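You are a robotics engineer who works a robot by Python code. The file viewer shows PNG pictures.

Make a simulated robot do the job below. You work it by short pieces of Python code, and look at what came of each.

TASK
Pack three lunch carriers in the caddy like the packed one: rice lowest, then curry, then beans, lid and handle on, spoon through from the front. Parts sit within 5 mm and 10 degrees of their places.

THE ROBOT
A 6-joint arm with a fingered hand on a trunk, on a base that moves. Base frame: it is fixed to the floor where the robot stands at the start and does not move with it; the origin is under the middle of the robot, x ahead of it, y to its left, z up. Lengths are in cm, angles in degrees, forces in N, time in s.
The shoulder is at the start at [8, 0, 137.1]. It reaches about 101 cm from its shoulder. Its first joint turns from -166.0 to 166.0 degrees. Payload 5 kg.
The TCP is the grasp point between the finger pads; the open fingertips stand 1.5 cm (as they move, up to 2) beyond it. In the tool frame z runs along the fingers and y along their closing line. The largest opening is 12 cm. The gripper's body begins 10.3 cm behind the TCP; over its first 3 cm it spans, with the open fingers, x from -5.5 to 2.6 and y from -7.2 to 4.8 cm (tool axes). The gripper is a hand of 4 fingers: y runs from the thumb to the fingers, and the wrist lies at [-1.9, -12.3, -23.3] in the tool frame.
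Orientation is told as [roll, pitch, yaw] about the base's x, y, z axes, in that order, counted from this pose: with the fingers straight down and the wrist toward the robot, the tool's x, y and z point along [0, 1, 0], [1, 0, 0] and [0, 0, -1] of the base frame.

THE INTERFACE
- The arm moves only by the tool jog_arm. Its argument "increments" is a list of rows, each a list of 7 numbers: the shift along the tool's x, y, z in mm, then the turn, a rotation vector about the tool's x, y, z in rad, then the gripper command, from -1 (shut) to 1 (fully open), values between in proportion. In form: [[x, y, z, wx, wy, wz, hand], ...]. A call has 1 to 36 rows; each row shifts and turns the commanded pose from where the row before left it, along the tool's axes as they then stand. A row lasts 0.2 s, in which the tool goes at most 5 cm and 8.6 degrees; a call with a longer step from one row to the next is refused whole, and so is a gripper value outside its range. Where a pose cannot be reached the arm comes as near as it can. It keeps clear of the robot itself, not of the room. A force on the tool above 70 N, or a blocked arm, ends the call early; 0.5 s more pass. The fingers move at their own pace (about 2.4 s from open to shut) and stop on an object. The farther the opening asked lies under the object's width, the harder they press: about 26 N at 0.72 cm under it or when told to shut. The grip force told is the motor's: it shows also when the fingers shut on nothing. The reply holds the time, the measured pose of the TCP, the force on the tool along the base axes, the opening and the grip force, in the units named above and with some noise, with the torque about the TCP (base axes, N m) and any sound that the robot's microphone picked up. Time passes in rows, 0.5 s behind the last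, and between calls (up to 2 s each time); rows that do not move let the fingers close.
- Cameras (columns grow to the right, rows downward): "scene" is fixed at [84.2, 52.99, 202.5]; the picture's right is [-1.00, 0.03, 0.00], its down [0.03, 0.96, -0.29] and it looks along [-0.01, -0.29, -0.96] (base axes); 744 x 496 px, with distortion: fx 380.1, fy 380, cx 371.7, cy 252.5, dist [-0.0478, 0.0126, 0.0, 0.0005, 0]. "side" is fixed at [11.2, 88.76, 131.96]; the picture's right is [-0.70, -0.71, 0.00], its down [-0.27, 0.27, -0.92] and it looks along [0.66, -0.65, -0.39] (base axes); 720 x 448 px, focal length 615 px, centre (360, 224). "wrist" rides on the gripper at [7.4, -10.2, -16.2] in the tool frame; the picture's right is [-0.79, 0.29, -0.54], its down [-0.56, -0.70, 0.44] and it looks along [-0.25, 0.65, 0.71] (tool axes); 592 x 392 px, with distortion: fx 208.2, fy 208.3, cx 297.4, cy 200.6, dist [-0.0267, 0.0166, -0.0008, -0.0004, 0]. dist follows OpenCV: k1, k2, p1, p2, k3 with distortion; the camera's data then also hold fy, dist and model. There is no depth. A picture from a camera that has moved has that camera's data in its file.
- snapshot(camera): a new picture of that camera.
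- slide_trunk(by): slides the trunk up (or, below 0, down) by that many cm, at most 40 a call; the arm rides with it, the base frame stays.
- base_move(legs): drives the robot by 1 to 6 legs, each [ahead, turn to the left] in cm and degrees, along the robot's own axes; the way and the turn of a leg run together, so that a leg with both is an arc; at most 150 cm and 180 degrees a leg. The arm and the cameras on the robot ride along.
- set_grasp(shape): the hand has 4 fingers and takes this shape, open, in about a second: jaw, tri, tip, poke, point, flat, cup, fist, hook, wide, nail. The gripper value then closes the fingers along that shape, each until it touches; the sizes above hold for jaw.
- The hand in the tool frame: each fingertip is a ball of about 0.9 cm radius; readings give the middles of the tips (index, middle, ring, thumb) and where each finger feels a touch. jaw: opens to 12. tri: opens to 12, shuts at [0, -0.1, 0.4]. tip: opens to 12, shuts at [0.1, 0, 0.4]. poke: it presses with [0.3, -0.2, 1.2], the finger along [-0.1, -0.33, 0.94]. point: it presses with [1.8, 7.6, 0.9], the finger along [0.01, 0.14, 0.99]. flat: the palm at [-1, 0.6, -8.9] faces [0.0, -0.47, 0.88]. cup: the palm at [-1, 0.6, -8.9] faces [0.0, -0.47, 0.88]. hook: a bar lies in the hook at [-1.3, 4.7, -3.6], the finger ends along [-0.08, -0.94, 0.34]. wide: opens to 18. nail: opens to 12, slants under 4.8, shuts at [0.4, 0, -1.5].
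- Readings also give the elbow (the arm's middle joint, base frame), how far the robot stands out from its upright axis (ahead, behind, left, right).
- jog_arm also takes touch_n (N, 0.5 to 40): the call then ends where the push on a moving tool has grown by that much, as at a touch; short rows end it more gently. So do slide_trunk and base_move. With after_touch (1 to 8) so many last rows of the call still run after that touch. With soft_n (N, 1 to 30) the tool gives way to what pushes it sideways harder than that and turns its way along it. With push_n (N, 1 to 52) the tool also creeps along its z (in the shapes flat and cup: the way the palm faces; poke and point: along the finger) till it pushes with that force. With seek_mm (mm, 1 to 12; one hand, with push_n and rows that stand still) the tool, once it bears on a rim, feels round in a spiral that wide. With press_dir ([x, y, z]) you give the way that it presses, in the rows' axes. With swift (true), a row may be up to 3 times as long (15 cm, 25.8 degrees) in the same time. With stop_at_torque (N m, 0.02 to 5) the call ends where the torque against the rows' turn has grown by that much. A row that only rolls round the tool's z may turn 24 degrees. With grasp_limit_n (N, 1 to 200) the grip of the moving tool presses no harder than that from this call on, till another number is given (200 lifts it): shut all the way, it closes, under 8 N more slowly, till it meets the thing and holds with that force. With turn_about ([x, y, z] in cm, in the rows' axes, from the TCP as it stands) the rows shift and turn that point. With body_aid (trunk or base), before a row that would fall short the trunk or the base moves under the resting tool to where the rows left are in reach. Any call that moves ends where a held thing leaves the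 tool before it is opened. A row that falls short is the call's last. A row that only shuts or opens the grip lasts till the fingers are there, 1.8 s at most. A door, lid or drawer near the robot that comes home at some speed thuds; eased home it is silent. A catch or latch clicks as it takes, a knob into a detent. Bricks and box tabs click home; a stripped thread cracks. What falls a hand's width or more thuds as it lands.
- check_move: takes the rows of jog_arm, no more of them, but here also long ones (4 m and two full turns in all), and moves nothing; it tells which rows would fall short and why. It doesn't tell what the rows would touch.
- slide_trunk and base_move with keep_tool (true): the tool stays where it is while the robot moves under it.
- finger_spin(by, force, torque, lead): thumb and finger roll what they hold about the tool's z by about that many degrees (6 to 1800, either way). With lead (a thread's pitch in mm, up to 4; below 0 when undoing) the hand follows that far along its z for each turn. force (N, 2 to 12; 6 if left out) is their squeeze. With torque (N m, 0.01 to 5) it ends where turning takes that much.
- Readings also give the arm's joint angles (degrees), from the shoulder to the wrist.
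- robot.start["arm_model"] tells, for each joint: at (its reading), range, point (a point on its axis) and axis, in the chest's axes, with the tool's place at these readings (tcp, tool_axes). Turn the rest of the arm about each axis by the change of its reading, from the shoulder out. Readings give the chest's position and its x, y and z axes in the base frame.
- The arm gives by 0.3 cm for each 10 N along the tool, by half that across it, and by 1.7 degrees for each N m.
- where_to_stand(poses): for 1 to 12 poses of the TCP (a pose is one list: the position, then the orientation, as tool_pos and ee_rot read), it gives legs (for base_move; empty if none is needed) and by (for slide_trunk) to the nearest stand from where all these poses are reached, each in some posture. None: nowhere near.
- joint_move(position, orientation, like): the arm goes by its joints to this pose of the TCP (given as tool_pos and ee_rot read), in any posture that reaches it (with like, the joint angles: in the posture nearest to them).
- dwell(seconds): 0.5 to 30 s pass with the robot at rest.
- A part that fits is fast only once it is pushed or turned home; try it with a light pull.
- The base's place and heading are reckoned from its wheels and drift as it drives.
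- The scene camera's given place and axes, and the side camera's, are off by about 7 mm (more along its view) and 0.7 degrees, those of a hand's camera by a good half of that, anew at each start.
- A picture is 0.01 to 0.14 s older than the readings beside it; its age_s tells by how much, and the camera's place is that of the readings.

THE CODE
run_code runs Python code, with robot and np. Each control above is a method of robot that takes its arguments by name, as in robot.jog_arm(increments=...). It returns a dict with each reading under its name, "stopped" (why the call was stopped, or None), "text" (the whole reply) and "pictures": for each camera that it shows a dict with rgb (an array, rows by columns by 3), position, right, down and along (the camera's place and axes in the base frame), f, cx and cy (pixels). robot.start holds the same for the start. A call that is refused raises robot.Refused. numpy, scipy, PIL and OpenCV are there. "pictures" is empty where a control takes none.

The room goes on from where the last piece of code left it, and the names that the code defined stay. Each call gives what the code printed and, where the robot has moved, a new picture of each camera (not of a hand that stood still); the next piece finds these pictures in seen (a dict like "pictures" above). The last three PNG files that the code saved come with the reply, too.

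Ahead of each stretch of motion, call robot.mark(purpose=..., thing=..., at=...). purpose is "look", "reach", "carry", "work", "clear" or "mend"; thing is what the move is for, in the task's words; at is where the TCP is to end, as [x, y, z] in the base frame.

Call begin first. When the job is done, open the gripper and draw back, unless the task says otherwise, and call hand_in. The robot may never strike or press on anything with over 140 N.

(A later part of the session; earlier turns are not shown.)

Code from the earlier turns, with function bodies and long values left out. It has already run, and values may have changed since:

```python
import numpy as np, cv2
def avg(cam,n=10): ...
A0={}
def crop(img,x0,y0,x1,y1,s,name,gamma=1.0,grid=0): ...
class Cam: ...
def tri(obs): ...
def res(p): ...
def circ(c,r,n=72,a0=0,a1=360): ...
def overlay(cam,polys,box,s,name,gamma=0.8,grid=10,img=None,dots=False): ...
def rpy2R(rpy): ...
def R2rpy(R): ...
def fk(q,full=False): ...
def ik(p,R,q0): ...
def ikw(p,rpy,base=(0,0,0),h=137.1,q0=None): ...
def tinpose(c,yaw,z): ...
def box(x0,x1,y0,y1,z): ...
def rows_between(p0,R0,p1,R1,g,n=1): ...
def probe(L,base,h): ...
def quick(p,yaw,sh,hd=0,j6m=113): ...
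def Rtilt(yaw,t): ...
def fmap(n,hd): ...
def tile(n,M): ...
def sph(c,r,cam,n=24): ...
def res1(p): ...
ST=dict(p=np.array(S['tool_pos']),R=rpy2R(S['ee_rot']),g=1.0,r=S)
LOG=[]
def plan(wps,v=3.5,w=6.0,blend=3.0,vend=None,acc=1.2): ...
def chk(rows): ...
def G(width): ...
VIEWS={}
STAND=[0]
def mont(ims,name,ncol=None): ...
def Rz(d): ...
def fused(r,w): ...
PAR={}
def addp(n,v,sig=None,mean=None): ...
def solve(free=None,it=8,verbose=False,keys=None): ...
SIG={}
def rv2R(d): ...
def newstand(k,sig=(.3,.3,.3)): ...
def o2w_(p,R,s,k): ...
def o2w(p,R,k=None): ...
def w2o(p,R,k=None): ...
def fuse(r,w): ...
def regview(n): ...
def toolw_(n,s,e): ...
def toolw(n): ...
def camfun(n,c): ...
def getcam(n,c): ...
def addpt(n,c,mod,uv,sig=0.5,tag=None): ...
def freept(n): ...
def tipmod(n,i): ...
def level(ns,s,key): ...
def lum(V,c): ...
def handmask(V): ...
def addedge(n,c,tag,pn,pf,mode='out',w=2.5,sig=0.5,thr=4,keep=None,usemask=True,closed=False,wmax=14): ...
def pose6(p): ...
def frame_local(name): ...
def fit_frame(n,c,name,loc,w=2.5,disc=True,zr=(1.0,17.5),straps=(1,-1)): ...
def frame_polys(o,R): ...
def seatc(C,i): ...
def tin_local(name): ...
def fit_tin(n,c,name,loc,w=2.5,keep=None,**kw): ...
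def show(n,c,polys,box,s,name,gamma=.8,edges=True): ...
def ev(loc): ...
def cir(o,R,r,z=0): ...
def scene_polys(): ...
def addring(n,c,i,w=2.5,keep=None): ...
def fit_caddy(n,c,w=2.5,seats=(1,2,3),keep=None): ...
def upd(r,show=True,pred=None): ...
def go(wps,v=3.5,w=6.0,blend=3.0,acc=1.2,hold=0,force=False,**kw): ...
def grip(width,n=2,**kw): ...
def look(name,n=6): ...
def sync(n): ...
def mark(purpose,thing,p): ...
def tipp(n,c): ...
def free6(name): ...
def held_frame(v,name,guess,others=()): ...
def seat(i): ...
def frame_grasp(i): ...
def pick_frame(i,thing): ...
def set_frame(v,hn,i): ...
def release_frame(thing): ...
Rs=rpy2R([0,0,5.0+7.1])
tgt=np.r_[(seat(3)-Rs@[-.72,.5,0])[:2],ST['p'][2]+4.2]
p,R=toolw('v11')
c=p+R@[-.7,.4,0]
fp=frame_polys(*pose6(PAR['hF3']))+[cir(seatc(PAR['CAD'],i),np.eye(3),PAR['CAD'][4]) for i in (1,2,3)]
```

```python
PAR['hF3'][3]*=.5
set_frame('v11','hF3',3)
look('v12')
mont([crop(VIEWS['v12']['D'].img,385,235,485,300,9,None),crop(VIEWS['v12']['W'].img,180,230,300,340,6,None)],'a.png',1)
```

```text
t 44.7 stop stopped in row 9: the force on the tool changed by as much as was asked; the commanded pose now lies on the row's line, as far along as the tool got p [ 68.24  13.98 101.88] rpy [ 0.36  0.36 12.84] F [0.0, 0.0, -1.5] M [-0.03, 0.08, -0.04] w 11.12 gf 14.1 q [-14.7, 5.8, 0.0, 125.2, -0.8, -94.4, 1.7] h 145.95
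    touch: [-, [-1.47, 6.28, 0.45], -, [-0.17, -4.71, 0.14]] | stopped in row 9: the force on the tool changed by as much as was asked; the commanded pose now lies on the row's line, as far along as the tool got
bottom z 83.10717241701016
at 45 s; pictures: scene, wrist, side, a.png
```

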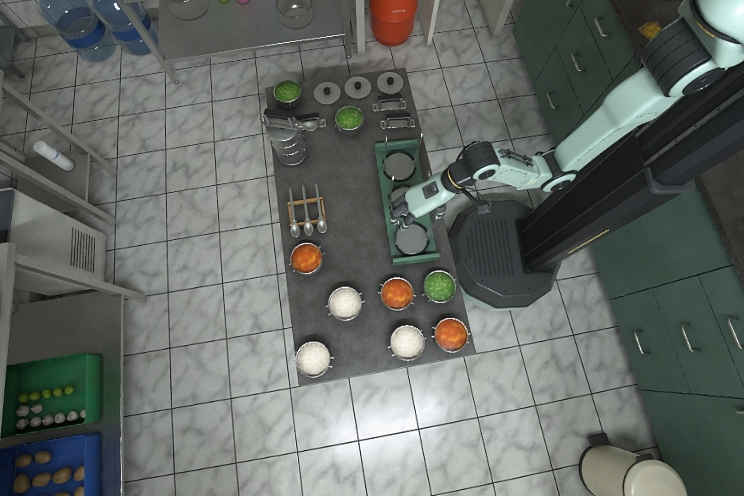

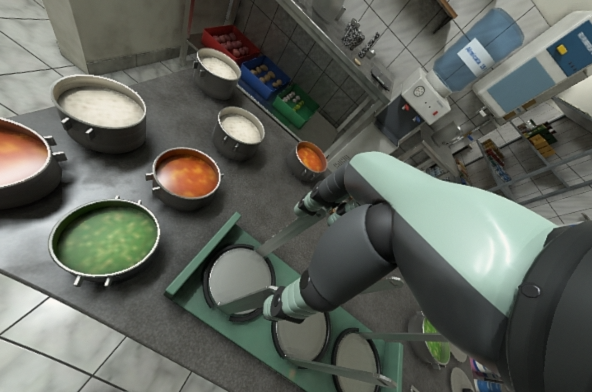

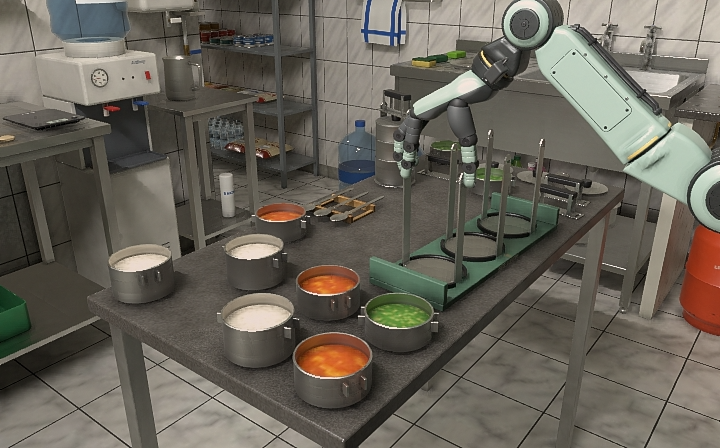

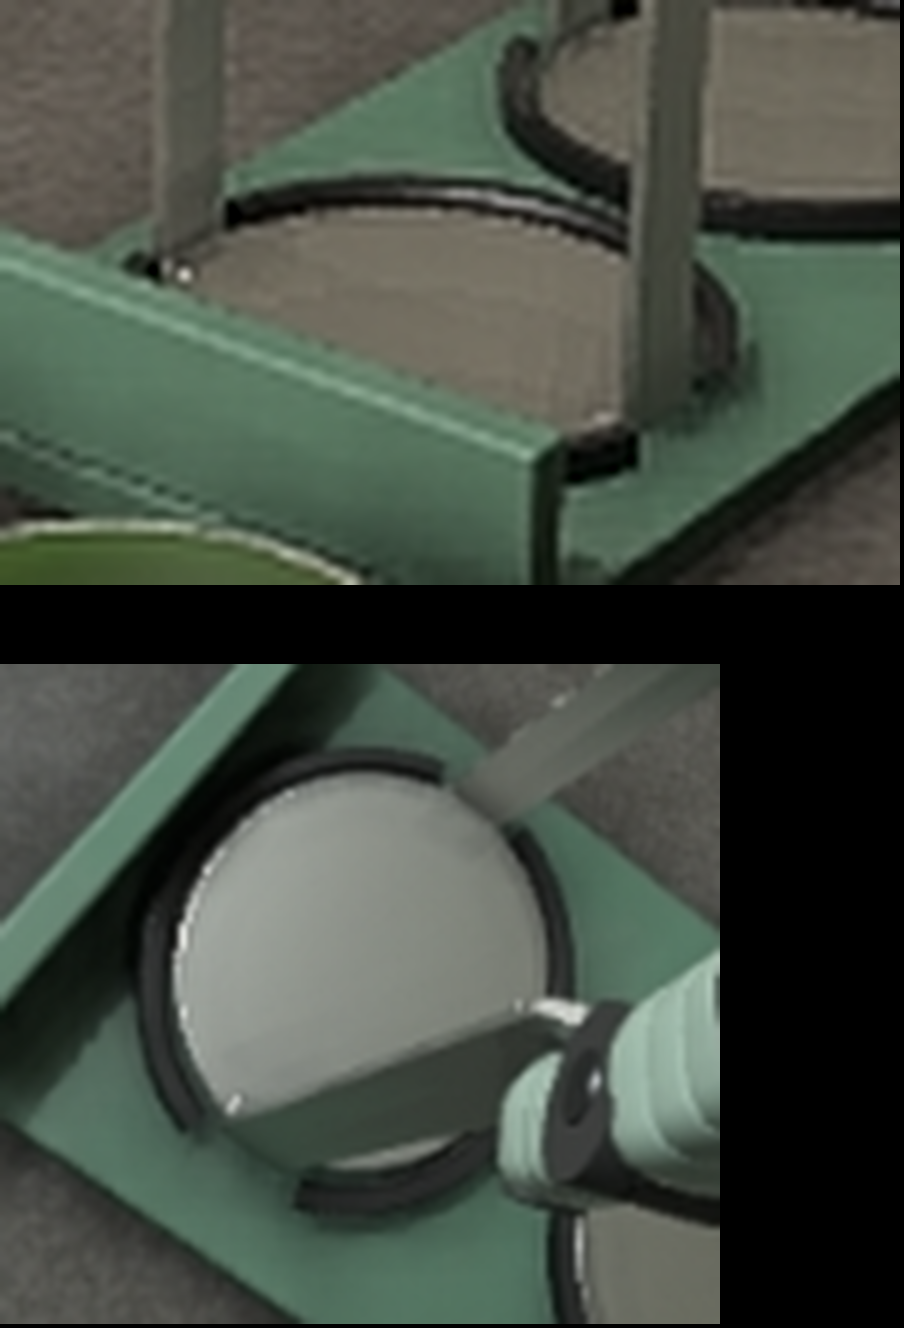

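```python
w=VIEWS['v11']['W'].img; w9=VIEWS['v9']['W'].img; w12=VIEWS['v12']['W'].img
mont([crop(w,330,345,390,392,12,None,.7,5),crop(w9,330,350,400,392,12,None,.7,5),crop(VIEWS['v7']['W'].img,105,220,165,267,12,None,.7,5),crop(VIEWS['v4']['W'].img,105,170,165,217,12,None,.7,5)],'a.png',2)
mont([crop(w12,60,255,130,300,10,None,.7,5),crop(w12,40,100,120,160,9,None,.7,5),crop(VIEWS['v10']['W'].img,70,215,130,275,10,None,.7,5),crop(VIEWS['v10']['W'].img,105,165,175,220,10,None,.7,5)],'b.png',2)
crop(A0['side']['rgb'],280,285,445,415,8,'c.png',.7,10)
ZT=PAR['zt'][0]; HT=dict(R=6.45,C=5.1,B=4.5)
def tinp(c,yaw,z):
    R=rpy2R([0,0,yaw]); return np.array([c[0],c[1],z])+R@[1.4,0,0],R
def best(L,sx,sy,hd,hs=range(156,119,-2),j6m=114.5):
    for h in hs:
        o=[quick(p,R,(sx,sy,h),hd,j6m) for p,R in L]
        if all(o) and max(a[2] for a in o)<73: return f'h{h} j6 {max(a[0] for a in o):.0f} d{max(a[2] for a in o):.0f} al{min(a[1] for a in o):.0f}'
def pk(n,s): t=PAR[n]; return [tinp(t,t[2]+s,ZT+HT[n[0]]-.85+dz) for dz in (0,3)]
def pl(i,y): return [tinp(seat(i),y,z) for z in (89,99,110)]
for st in [(44,6),(45,8),(46,10)]:
    print(st,{n:best(L,*st,70) for n,L in dict(s1=pl(1,-85),R1=pk('R1',-90),C1=pk('C1',-90),B2=pk('B2',-90),R3=pk('R3',90)).items()})
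for st in [(38,-13),(38,-15),(37,-16),(39,-16),(36,-18)]:
    print(st,{n:best(L,*st,70) for n,L in dict(s2=pl(2,95),s3=pl(3,95),R2=pk('R2',90),C2=pk('C2',90),C3=pk('C3',90),B1=pk('B1',90),B3=pk('B3',-90)).items()})
```

```text
(44, 6) {'s1': 'h156 j6 104 d51 al-10', 'R1': 'h154 j6 92 d72 al36', 'C1': 'h154 j6 75 d73 al36', 'B2': 'h156 j6 45 d66 al17', 'R3': 'h146 j6 60 d73 al46'}
(45, 8) {'s1': 'h156 j6 102 d51 al-11', 'R1': 'h156 j6 91 d72 al33', 'C1': 'h156 j6 72 d73 al34', 'B2': 'h122 j6 98 d48 al30', 'R3': 'h148 j6 61 d72 al42'}
(46, 10) {'s1': 'h156 j6 99 d51 al-11', 'R1': 'h156 j6 92 d70 al29', 'C1': 'h156 j6 73 d71 al31', 'B2': 'h120 j6 100 d49 al32', 'R3': 'h152 j6 57 d73 al40'}
(38, -13) {'s2': None, 's3': 'h156 j6 105 d56 al2', 'R2': 'h146 j6 69 d73 al46', 'C2': 'h156 j6 49 d66 al19', 'C3': 'h156 j6 43 d68 al23', 'B1': 'h156 j6 76 d66 al17', 'B3': 'h136 j6 54 d73 al55'}
(38, -15) {'s2': None, 's3': 'h156 j6 103 d57 al3', 'R2': 'h142 j6 72 d72 al49', 'C2': 'h156 j6 47 d67 al21', 'C3': 'h156 j6 42 d70 al26', 'B1': 'h156 j6 74 d67 al19', 'B3': 'h138 j6 53 d73 al53'}
(37, -16) {'s2': 'h156 j6 114 d56 al1', 's3': 'h156 j6 102 d58 al5', 'R2': 'h140 j6 72 d73 al52', 'C2': 'h156 j6 46 d68 al23', 'C3': 'h156 j6 40 d71 al29', 'B1': 'h156 j6 74 d68 al21', 'B3': 'h136 j6 55 d73 al54'}
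(39, -16) {'s2': 'h156 j6 114 d55 al-2', 's3': 'h156 j6 102 d57 al2', 'R2': 'h142 j6 71 d72 al49', 'C2': 'h156 j6 47 d67 al21', 'C3': 'h156 j6 41 d70 al27', 'B1': 'h156 j6 73 d67 al19', 'B3': 'h140 j6 52 d73 al50'}
(36, -18) {'s2': 'h156 j6 112 d57 al3', 's3': 'h156 j6 101 d59 al8', 'R2': 'h134 j6 76 d72 al57', 'C2': 'h156 j6 44 d70 al27', 'C3': 'h156 j6 38 d72 al33', 'B1': 'h156 j6 72 d69 al25', 'B3': 'h136 j6 54 d73 al54'}
at 45 s; pictures: a.png, b.png, c.png
```

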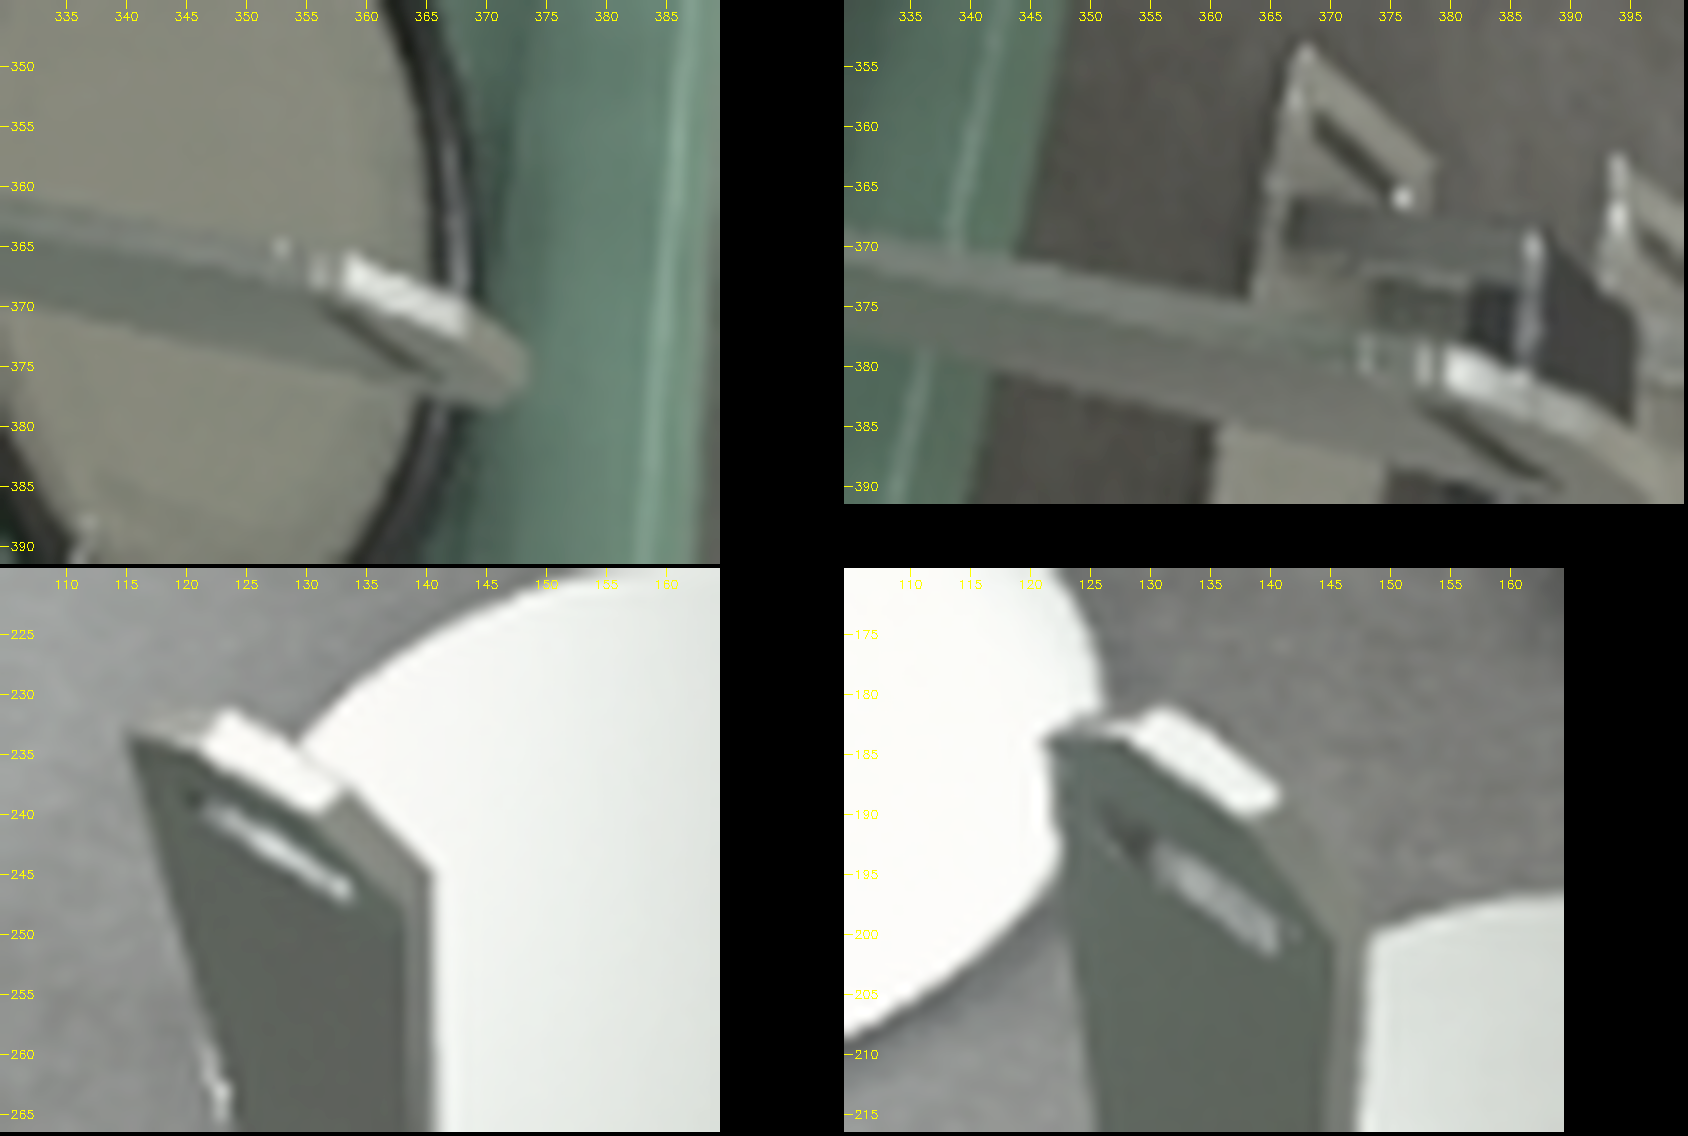

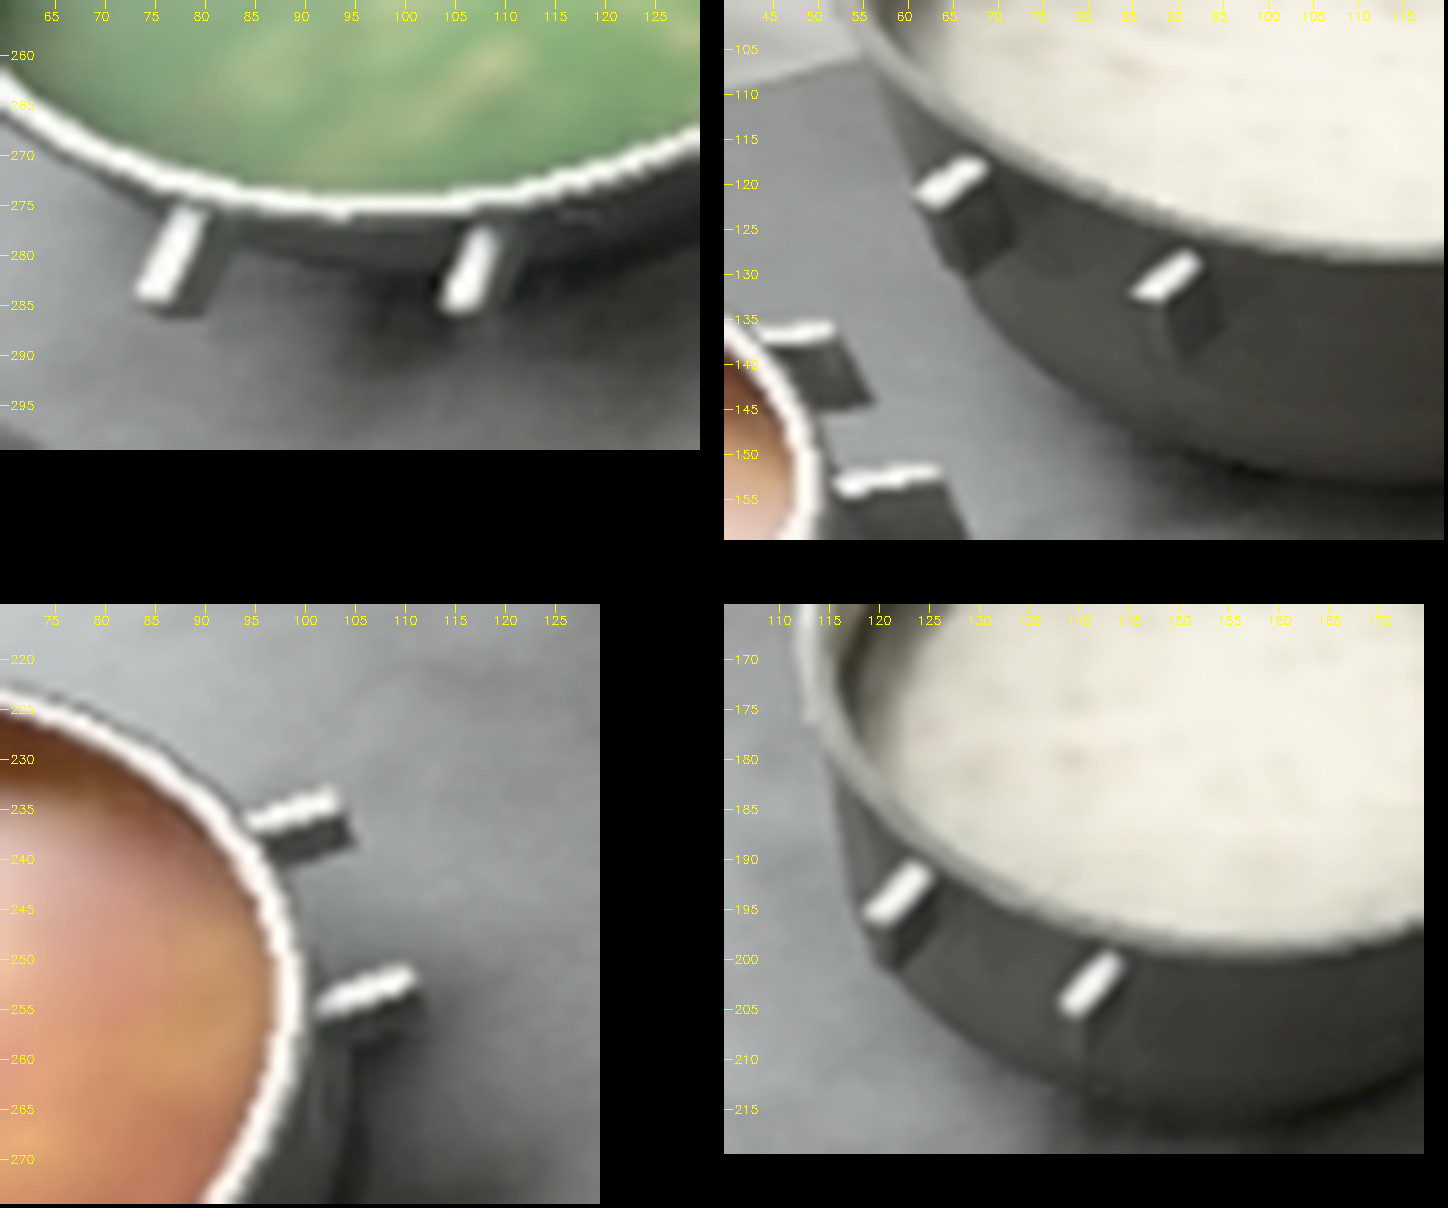

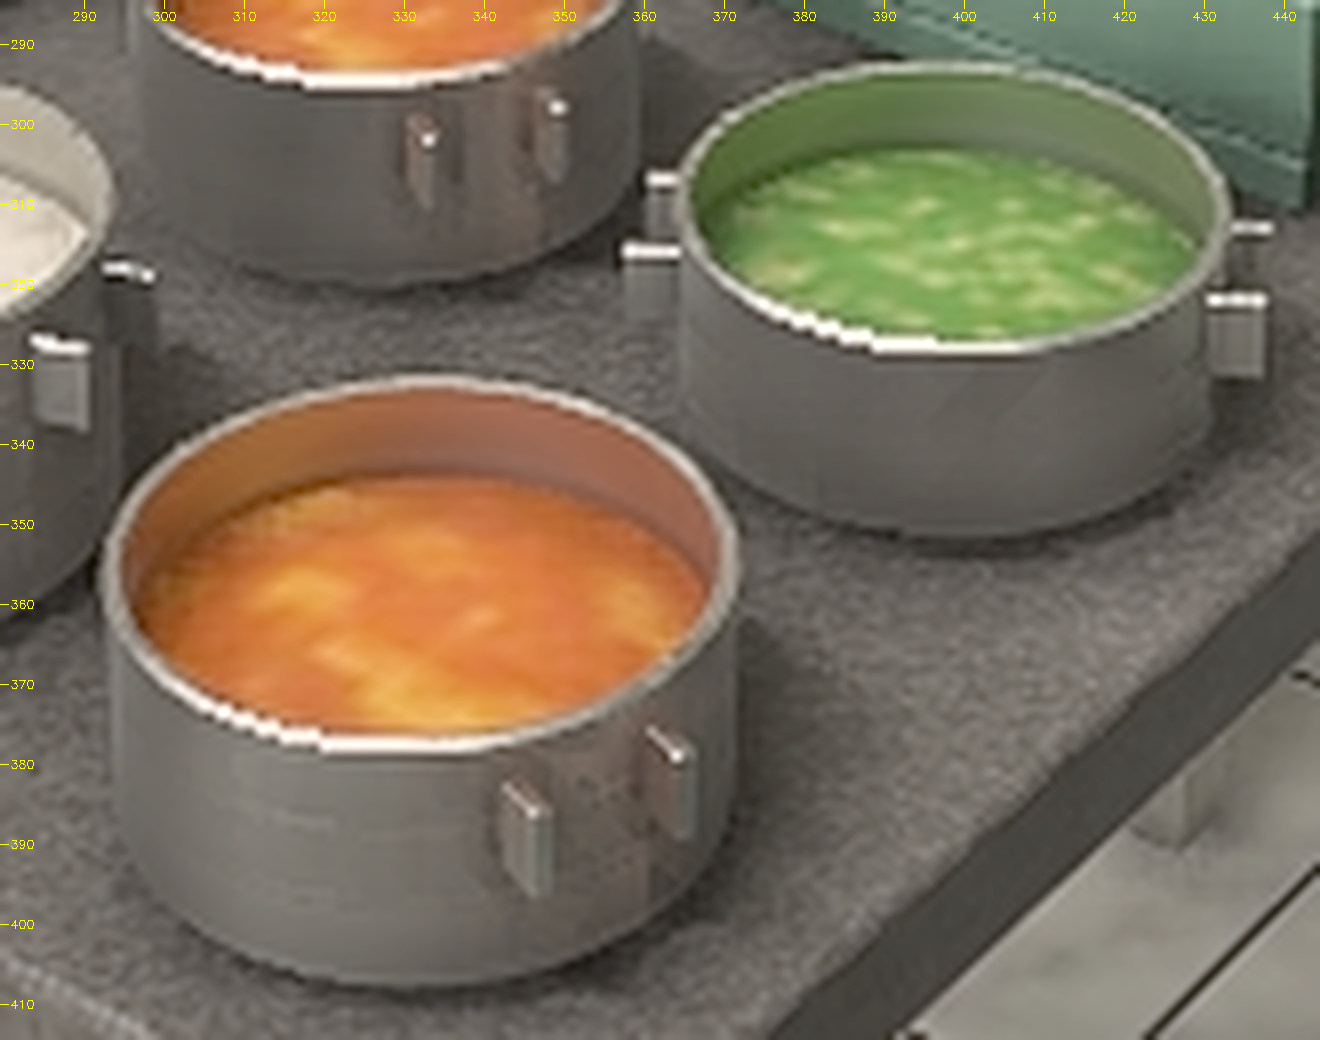

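```python
release_frame('left carrier frame')
upd(robot.slide_trunk(by=10))
look('v13')
pR1,RR1=tinp(PAR['R1'],PAR['R1'][2]-90,ZT+6.45-.85)
mark('reach','rice tin',pR1)
r=upd(robot.base_move(legs=[[28.5,0]])); print(r['robot x, y, heading'])
if r['stopped'] is None:
    r=upd(robot.base_move(legs=[[0,72]],keep_tool=True)); print(r['robot x, y, heading'],r['chest position'],r['elbow'])
STAND[0]=2; newstand(2,(.7,.7,1.0))
_=look('v14')
```

```text
t 50.0 stop None p [ 68.24  13.99 101.84] rpy [ 0.38  0.2  12.88] F [0.8, 0.4, -0.7] M [0.04, 0.0, 0.02] w 11.11 gf 0.2 q [-14.7, 5.7, 0.0, 125.2, -0.8, -94.1, 1.7] h 145.96
    mean force: [0.04, -0.18, -0.38] | touch: [-, [-1.38, 6.15, 0.56], -, [-0.08, -4.83, -0.38]]
[[0.8, 5.36, 0.83], [-1.43, 6.98, 0.47], [-3.51, 6.49, -0.05], [0.01, -5.56, 0.44]]
t 52.0 stop None p [ 68.23  13.9  111.75] rpy [ 0.38  0.3  12.9 ] F [0.0, -0.4, -1.9] M [0.01, 0.03, -0.03] w 11.1 gf 0.1 q [-14.7, 5.8, 0.0, 125.2, -0.8, -94.4, 1.7] h 155.89
    touch: [-, [-1.37, 6.15, 0.4], -, [-0.02, -4.8, -0.41]]
t 55.5 stop None p [ 96.28  13.84 111.85] rpy [ 0.35  0.24 12.95] F [-0.1, -0.1, -1.1] M [0.0, -0.04, 0.01] w 11.1 gf 0.0 q [-14.7, 5.8, 0.0, 125.3, -0.8, -94.5, 1.7] h 155.8
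    touch: [-, [-1.33, 6.17, 0.37], -, [-0.04, -4.78, -0.38]]
[42.15, -0.12, 0.3]
t 66.6 stop None p [ 96.61  12.84 111.71] rpy [ 0.33  0.12 12.09] F [-0.2, -0.3, -1.3] M [0.0, 0.02, 0.0] w 10.79 gf 0.0 q [69.9, 11.1, 0.0, 118.0, 6.8, -92.8, -8.3] h 155.83
    touch: [-, [-1.41, 6.14, 0.26], -, [-0.09, -4.76, -0.06]]
[42.35, 0.03, 71.0] [42.05, -0.12, 155.83] [56.3, 7.55, 116.57]
at 68 s; pictures: scene, wrist, side
```

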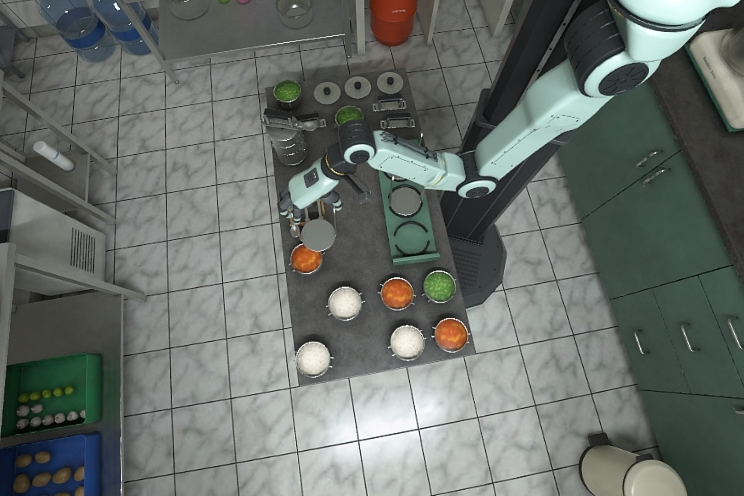

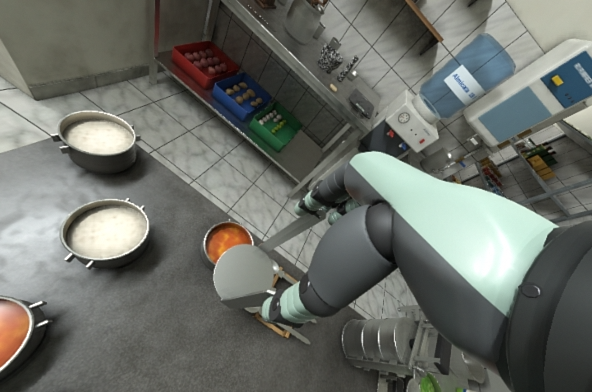

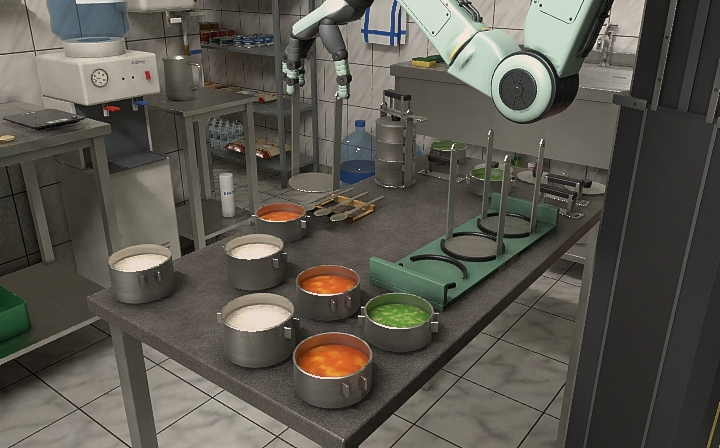

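```python
mark('mend','left carrier frame',ST['p'])
r=grip(10.2,2,grasp_limit_n=14)
look('v15')
mont([crop(VIEWS['v15']['D'].img,270,40,370,200,6,None),crop(VIEWS['v15']['W'].img,200,180,350,340,6,None)],'a.png',2)
print(LOG[-6])
```

```text
t 68.9 stop None p [ 96.6   12.83 111.76] rpy [ 0.31  0.1  12.09] F [0.1, 0.5, 0.4] M [0.0, 0.01, 0.02] w 11.1 gf 0.0 q [69.9, 11.2, 0.0, 118.1, 6.8, -92.9, -8.3] h 155.83
    mean force: [0.11, -0.31, -0.04]
   tips [[0.69, 5.9, 0.8], [-1.43, 6.96, 0.51], [-3.53, 6.15, -0.05], [0.08, -6.01, 0.33]]
time: 44.7
tool_pos: [68.2, 14.03, 101.88]
ee_rot: [0.4, 0.4, 12.9]
ft_force: [0.0, 0.0, -1.5]
moment: [-0.03, 0.08, -0.04]
gripper_width: 11.12
gripper_force: 14.1
shape: jaw
fingertips: [[0.75, 5.28, 0.84], [-1.43, 6.98, 0.47], [-3.52, 6.15, 0.04], [-0.09, -5.52, 0.57]]
touch: [-, [-1.47, 6.28, 0.45], -, [-0.17, -4.71, 0.14]]
joint angles: [-14.7, 5.8, 0.0, 125.2, -0.8, -94.4, 1.7]
elbow: [29.73, 1.94, 105.84]
joints allow a turn about the tool's z of: [60.0, -70.0]
trunk travel left (down, up): [-73.9, 10.1]
robot x, y, heading: [13.93, -0.15, 0.2]
stands out: [63.9, 29.6, 33.8, 33.8]
chest position: [13.94, 0.08, 145.95]
chest axes: [[1.0, 0.0016, 0.0], [-0.0016, 1.0, 0.0], [0.0, 0.0, 1.0]]
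stopped in row 9: the force on the tool changed by as much as was asked; the commanded pose now lies on the row's line, as far along as the tool got
at 69 s; pictures: scene, wrist, side, a.png
```

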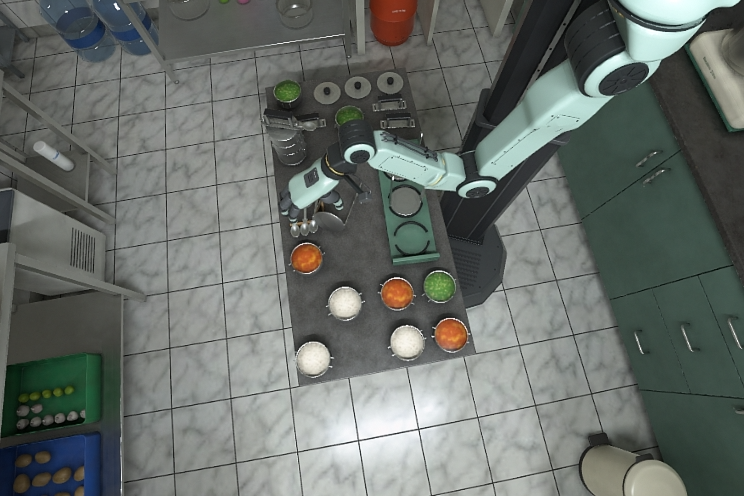

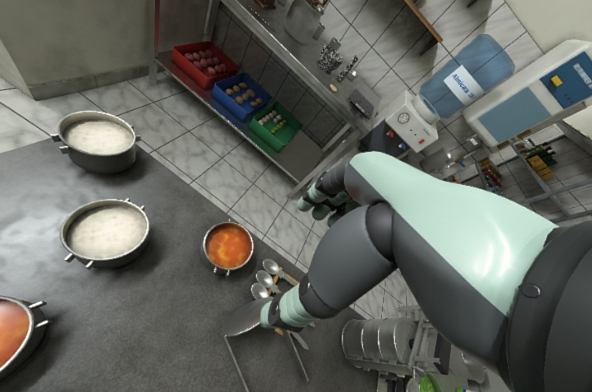

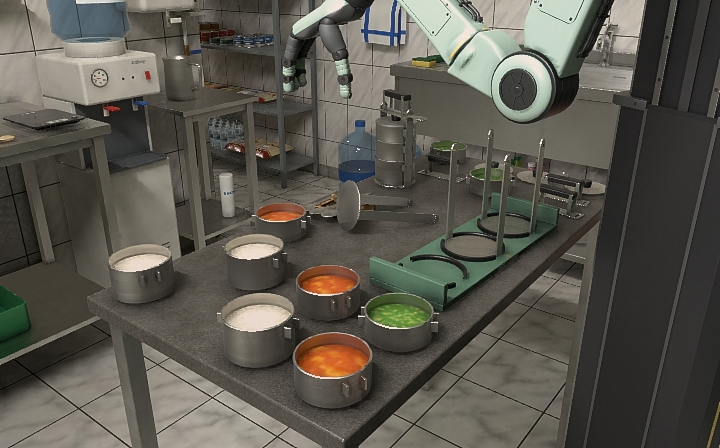

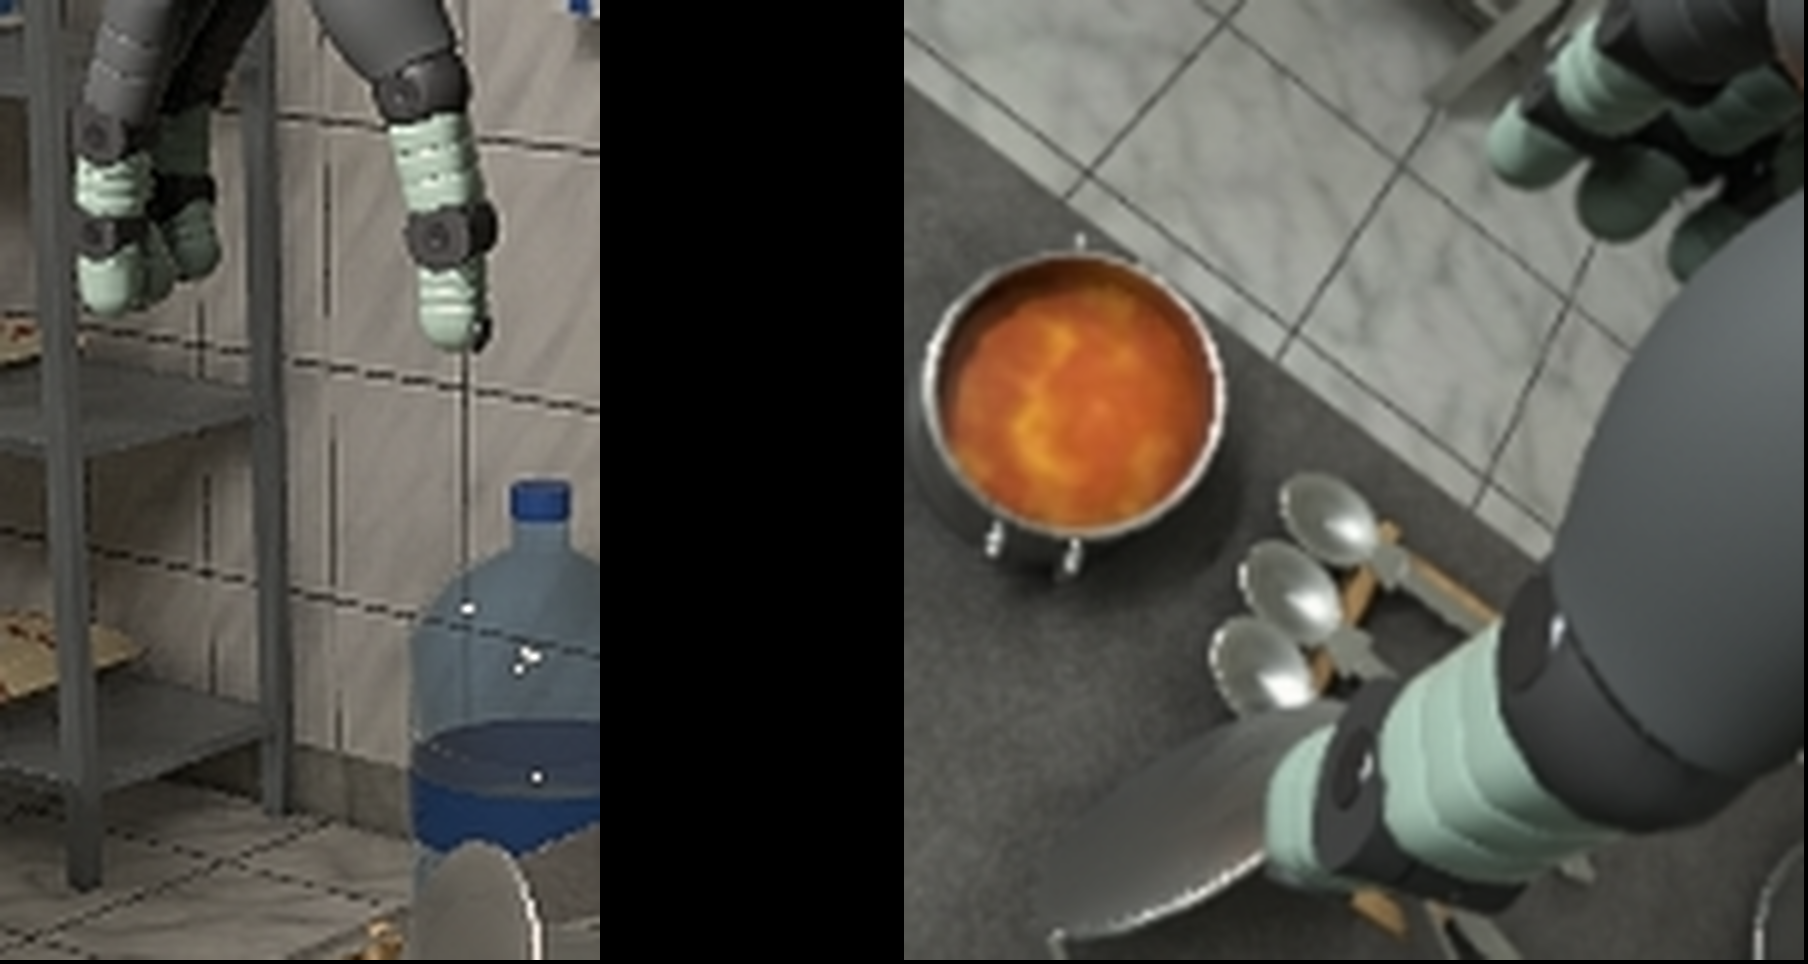

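```python
look('v16')
V=VIEWS['v16']
mont([crop(V['S'].img,275,165,375,280,7,None),crop(VIEWS['v12']['S'].img,275,165,375,280,7,None)],'a.png',2)
mont([crop(V['D'].img,240,160,450,245,7,None),crop(VIEWS['v12']['D'].img,240,160,450,245,7,None)],'b.png',1)
crop(V['W'].img,190,210,370,392,6,'c.png',.7,10)
print(LOG[-1])
```

```text
time: 68.9
tool_pos: [96.55, 12.91, 111.79]
ee_rot: [0.3, 0.1, 12.1]
ft_force: [0.1, 0.5, 0.4]
mean force: [0.11, -0.31, -0.04]
moment: [0.0, 0.01, 0.02]
gripper_width: 11.1
gripper_force: 0.0
shape: jaw
fingertips: [[0.69, 5.9, 0.8], [-1.43, 6.96, 0.51], [-3.53, 6.15, -0.05], [0.08, -6.01, 0.33]]
joint angles: [69.9, 11.2, 0.0, 118.1, 6.8, -92.9, -8.3]
elbow: [56.3, 7.55, 116.57]
joints allow a turn about the tool's z of: [80.0, -70.0]
trunk travel left (down, up): [-83.8, 0.2]
robot x, y, heading: [42.35, 0.03, 71.0]
stands out: [35.0, 29.6, 33.8, 56.8]
chest position: [42.02, -0.12, 155.83]
chest axes: [[0.3238, 0.9461, 0.0], [-0.9461, 0.3238, 0.0002], [0.0002, 0.0, 1.0]]
at 69 s; pictures: a.png, b.png, c.png
```

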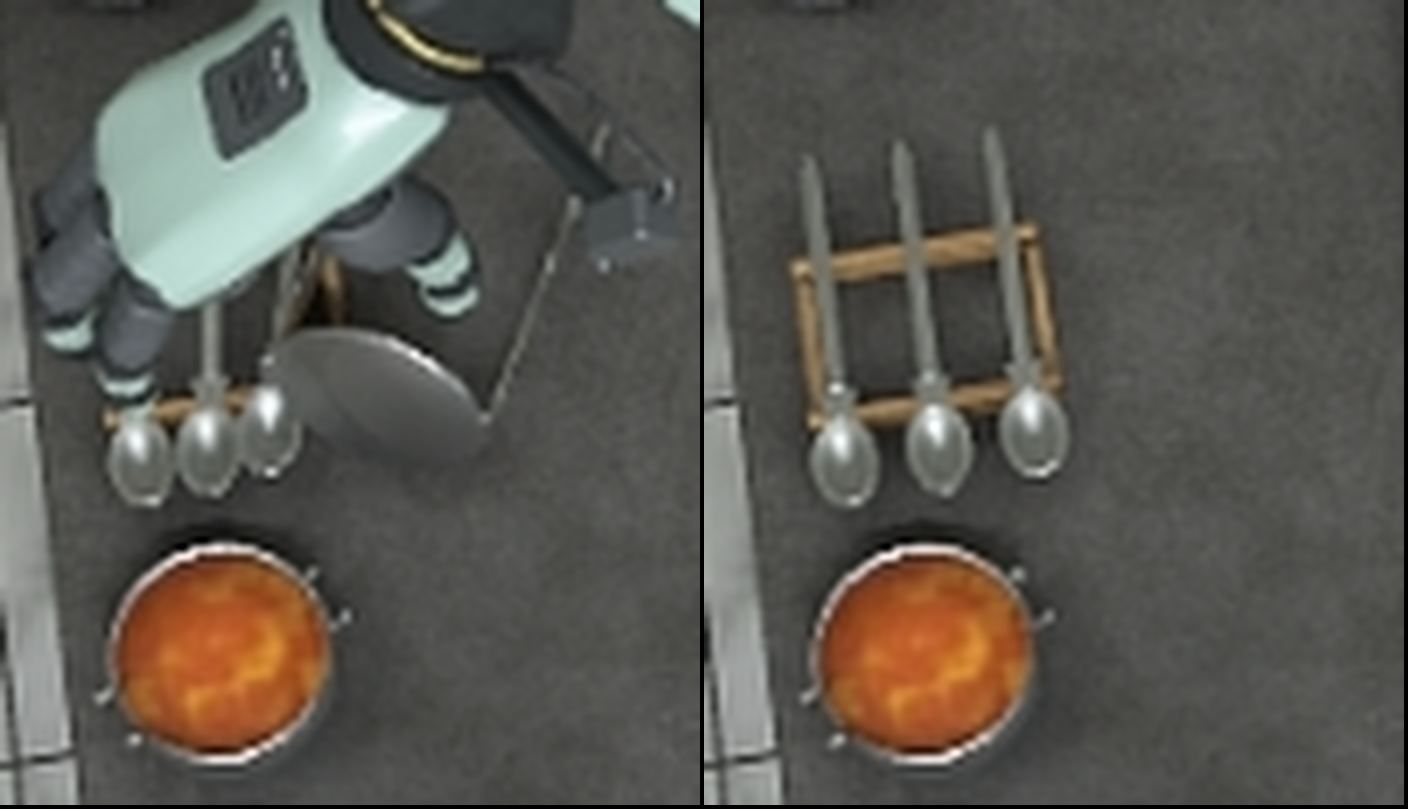

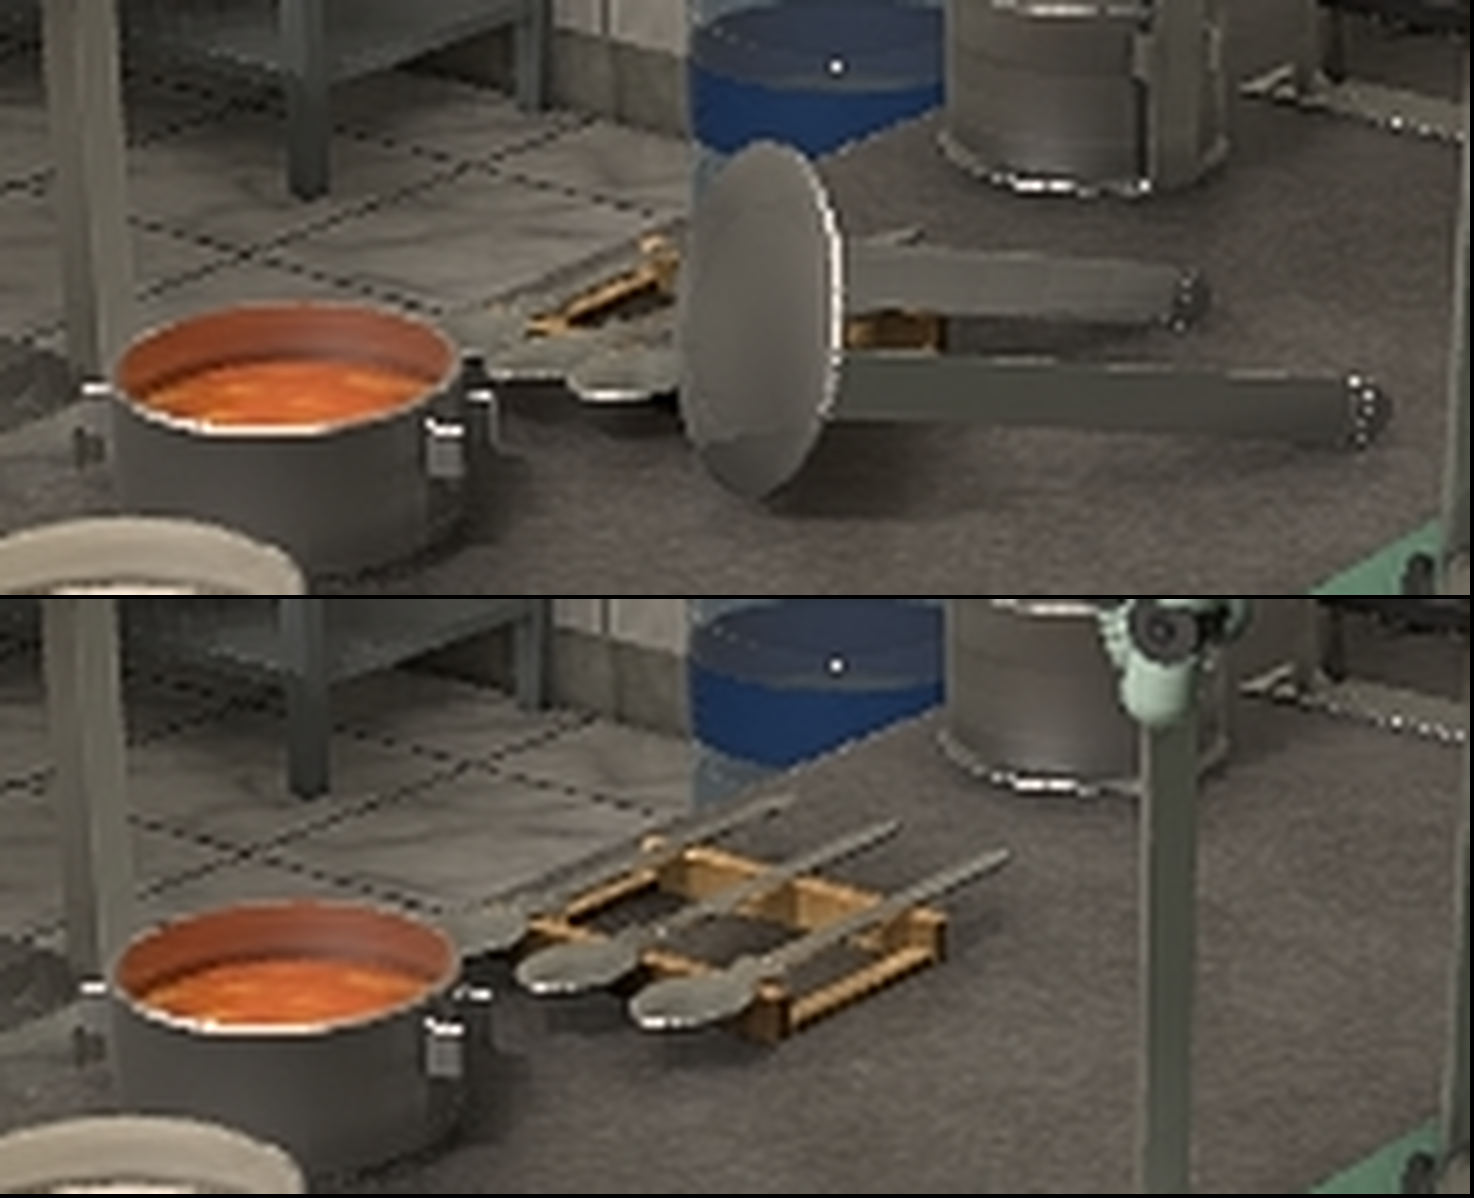

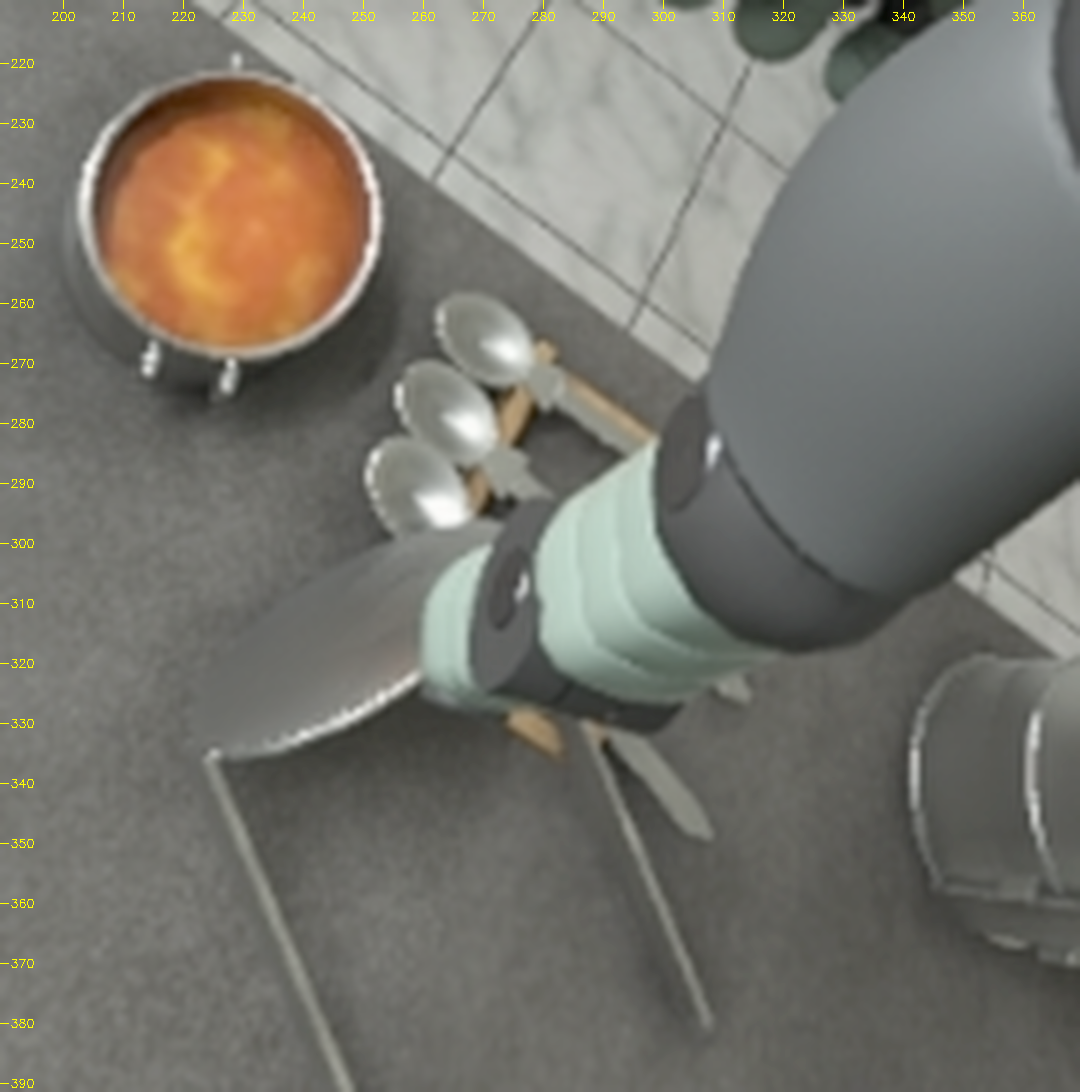

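```python
for w in (8,4,2,1.5):
    for v in ('v14','v16'):
        for n in ('R1','R3','C1','C2'): fit_tin(v,'W',n,tin_local(n),w)
    solve(['st2','n_v14','n_v16'],it=4)
solve(it=2)
for n in ['HE','st2','n_v16']: print(n,PAR[n],SIG[n])
cS_,cD_,cW_=[getcam('v16',c) for c in 'SDW']
A_,e=tri([(cS_,np.array((361.7,182))),(cD_,np.array((438.3,218.3)))]); print('near tip',A_,e)
B_,e=tri([(cW_,np.array((308,381))),(cD_,np.array((412.3,201.5)))]); print('far tip',B_,e)
C_,e=tri([(cS_,np.array((344.5,225))),(cW_,np.array((224.5,335.5))),(cD_,np.array((359,210.3)))]); print('near root upper edge',C_,e)
D_,e=tri([(cS_,np.array((328.7,221.8))),(cD_,np.array((348.5,205)))]); print('disc',D_,e)
def lying(name):
    return [name],lambda p:(p[:3],rv2R(p[3:])@RLY)
zf=(A_+B_)/2-D_; zf/=np.linalg.norm(zf); xf=B_-A_; xf-=zf*(xf@zf); xf/=np.linalg.norm(xf); RLY=np.array([xf,np.cross(zf,xf),zf]).T; print(RLY)
addp('LF',np.r_[D_,0,0,0],[1,1,1,5,5,5])
FDz=PAR['FD'].copy()
def fit_lying(v,name,w):
    loc=lying(name)
    for c in 'SDW':
        fit_frame(v,c,name,loc,w,disc=False,zr=(2,18))
        a=np.radians(np.arange(0,360,7.5)); U=np.stack([np.cos(a),np.sin(a),0*a],1)
        def pf(p,D): o,R=loc[1](p); return o+(U*D[0]+[0,0,.3])@R.T
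        addedge(v,c,name+'disc',[name,'FD'],pf,'any',w,closed=True,thr=3)
addpt('v16','S',(['LF','FD'],lambda p,D:p[:3]+rv2R(p[3:])@RLY@[-D[2],0,D[5]]),(361.7,182),.7,'a')
addpt('v16','D',(['LF','FD'],lambda p,D:p[:3]+rv2R(p[3:])@RLY@[-D[2],0,D[5]]),(438.3,218.3),.7,'a')
addpt('v16','D',(['LF','FD'],lambda p,D:p[:3]+rv2R(p[3:])@RLY@[D[2],0,D[5]]),(412.3,201.5),.7,'b')
for w in (3,2,1.5):
    fit_lying('v16','LF',w); solve(['LF'],it=4)
oL,RL=ev(lying('LF')); print(oL,RL,SIG['LF'])
fp=frame_polys(oL,RL)
show('v16','D',fp,(320,170,450,240),10,'a.png',gamma=.6); show('v16','S',fp,(285,170,375,245),12,'b.png',gamma=.6); _=show('v16','W',fp,(200,250,340,392),8,'c.png',gamma=.6)
```

```text
HE [ 0.23 -0.48 -0.31  0.26 -0.08  0.05] [0.06 0.05 0.07 0.07 0.06 0.07]
st2 [-0.08  0.16  0.32] [0.15 0.18 0.16]
n_v16 [-0.01  0.02  0.04  0.04 -0.01  0.03] [0.07 0.07 0.07 0.09 0.09 0.09]
near tip [84.31 -8.11 82.74] [array([-0.1,  0.1]), array([ 0.1, -0. ])]
far tip [ 94.68 -12.68  82.74] [array([-1. , -1.8]), array([ 2.8, -1. ])]
near root upper edge [90.76  8.58 87.41] [array([-1.5, -2. ]), array([-1.6, -1.7]), array([ 2.2, -0.1])]
disc [95.32  7.74 87.03] [array([ 0.2, -0.2]), array([-0.2,  0. ])]
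[[ 0.95 -0.09 -0.3 ]
 [-0.31 -0.2  -0.93]
 [ 0.02  0.98 -0.22]]
[95.78  7.81 86.94] [[ 0.95 -0.08 -0.3 ]
 [-0.31 -0.22 -0.92]
 [ 0.01  0.97 -0.23]] [0.04 0.04 0.04 0.18 0.23 0.25]
at 69 s; pictures: a.png, b.png, c.png
```

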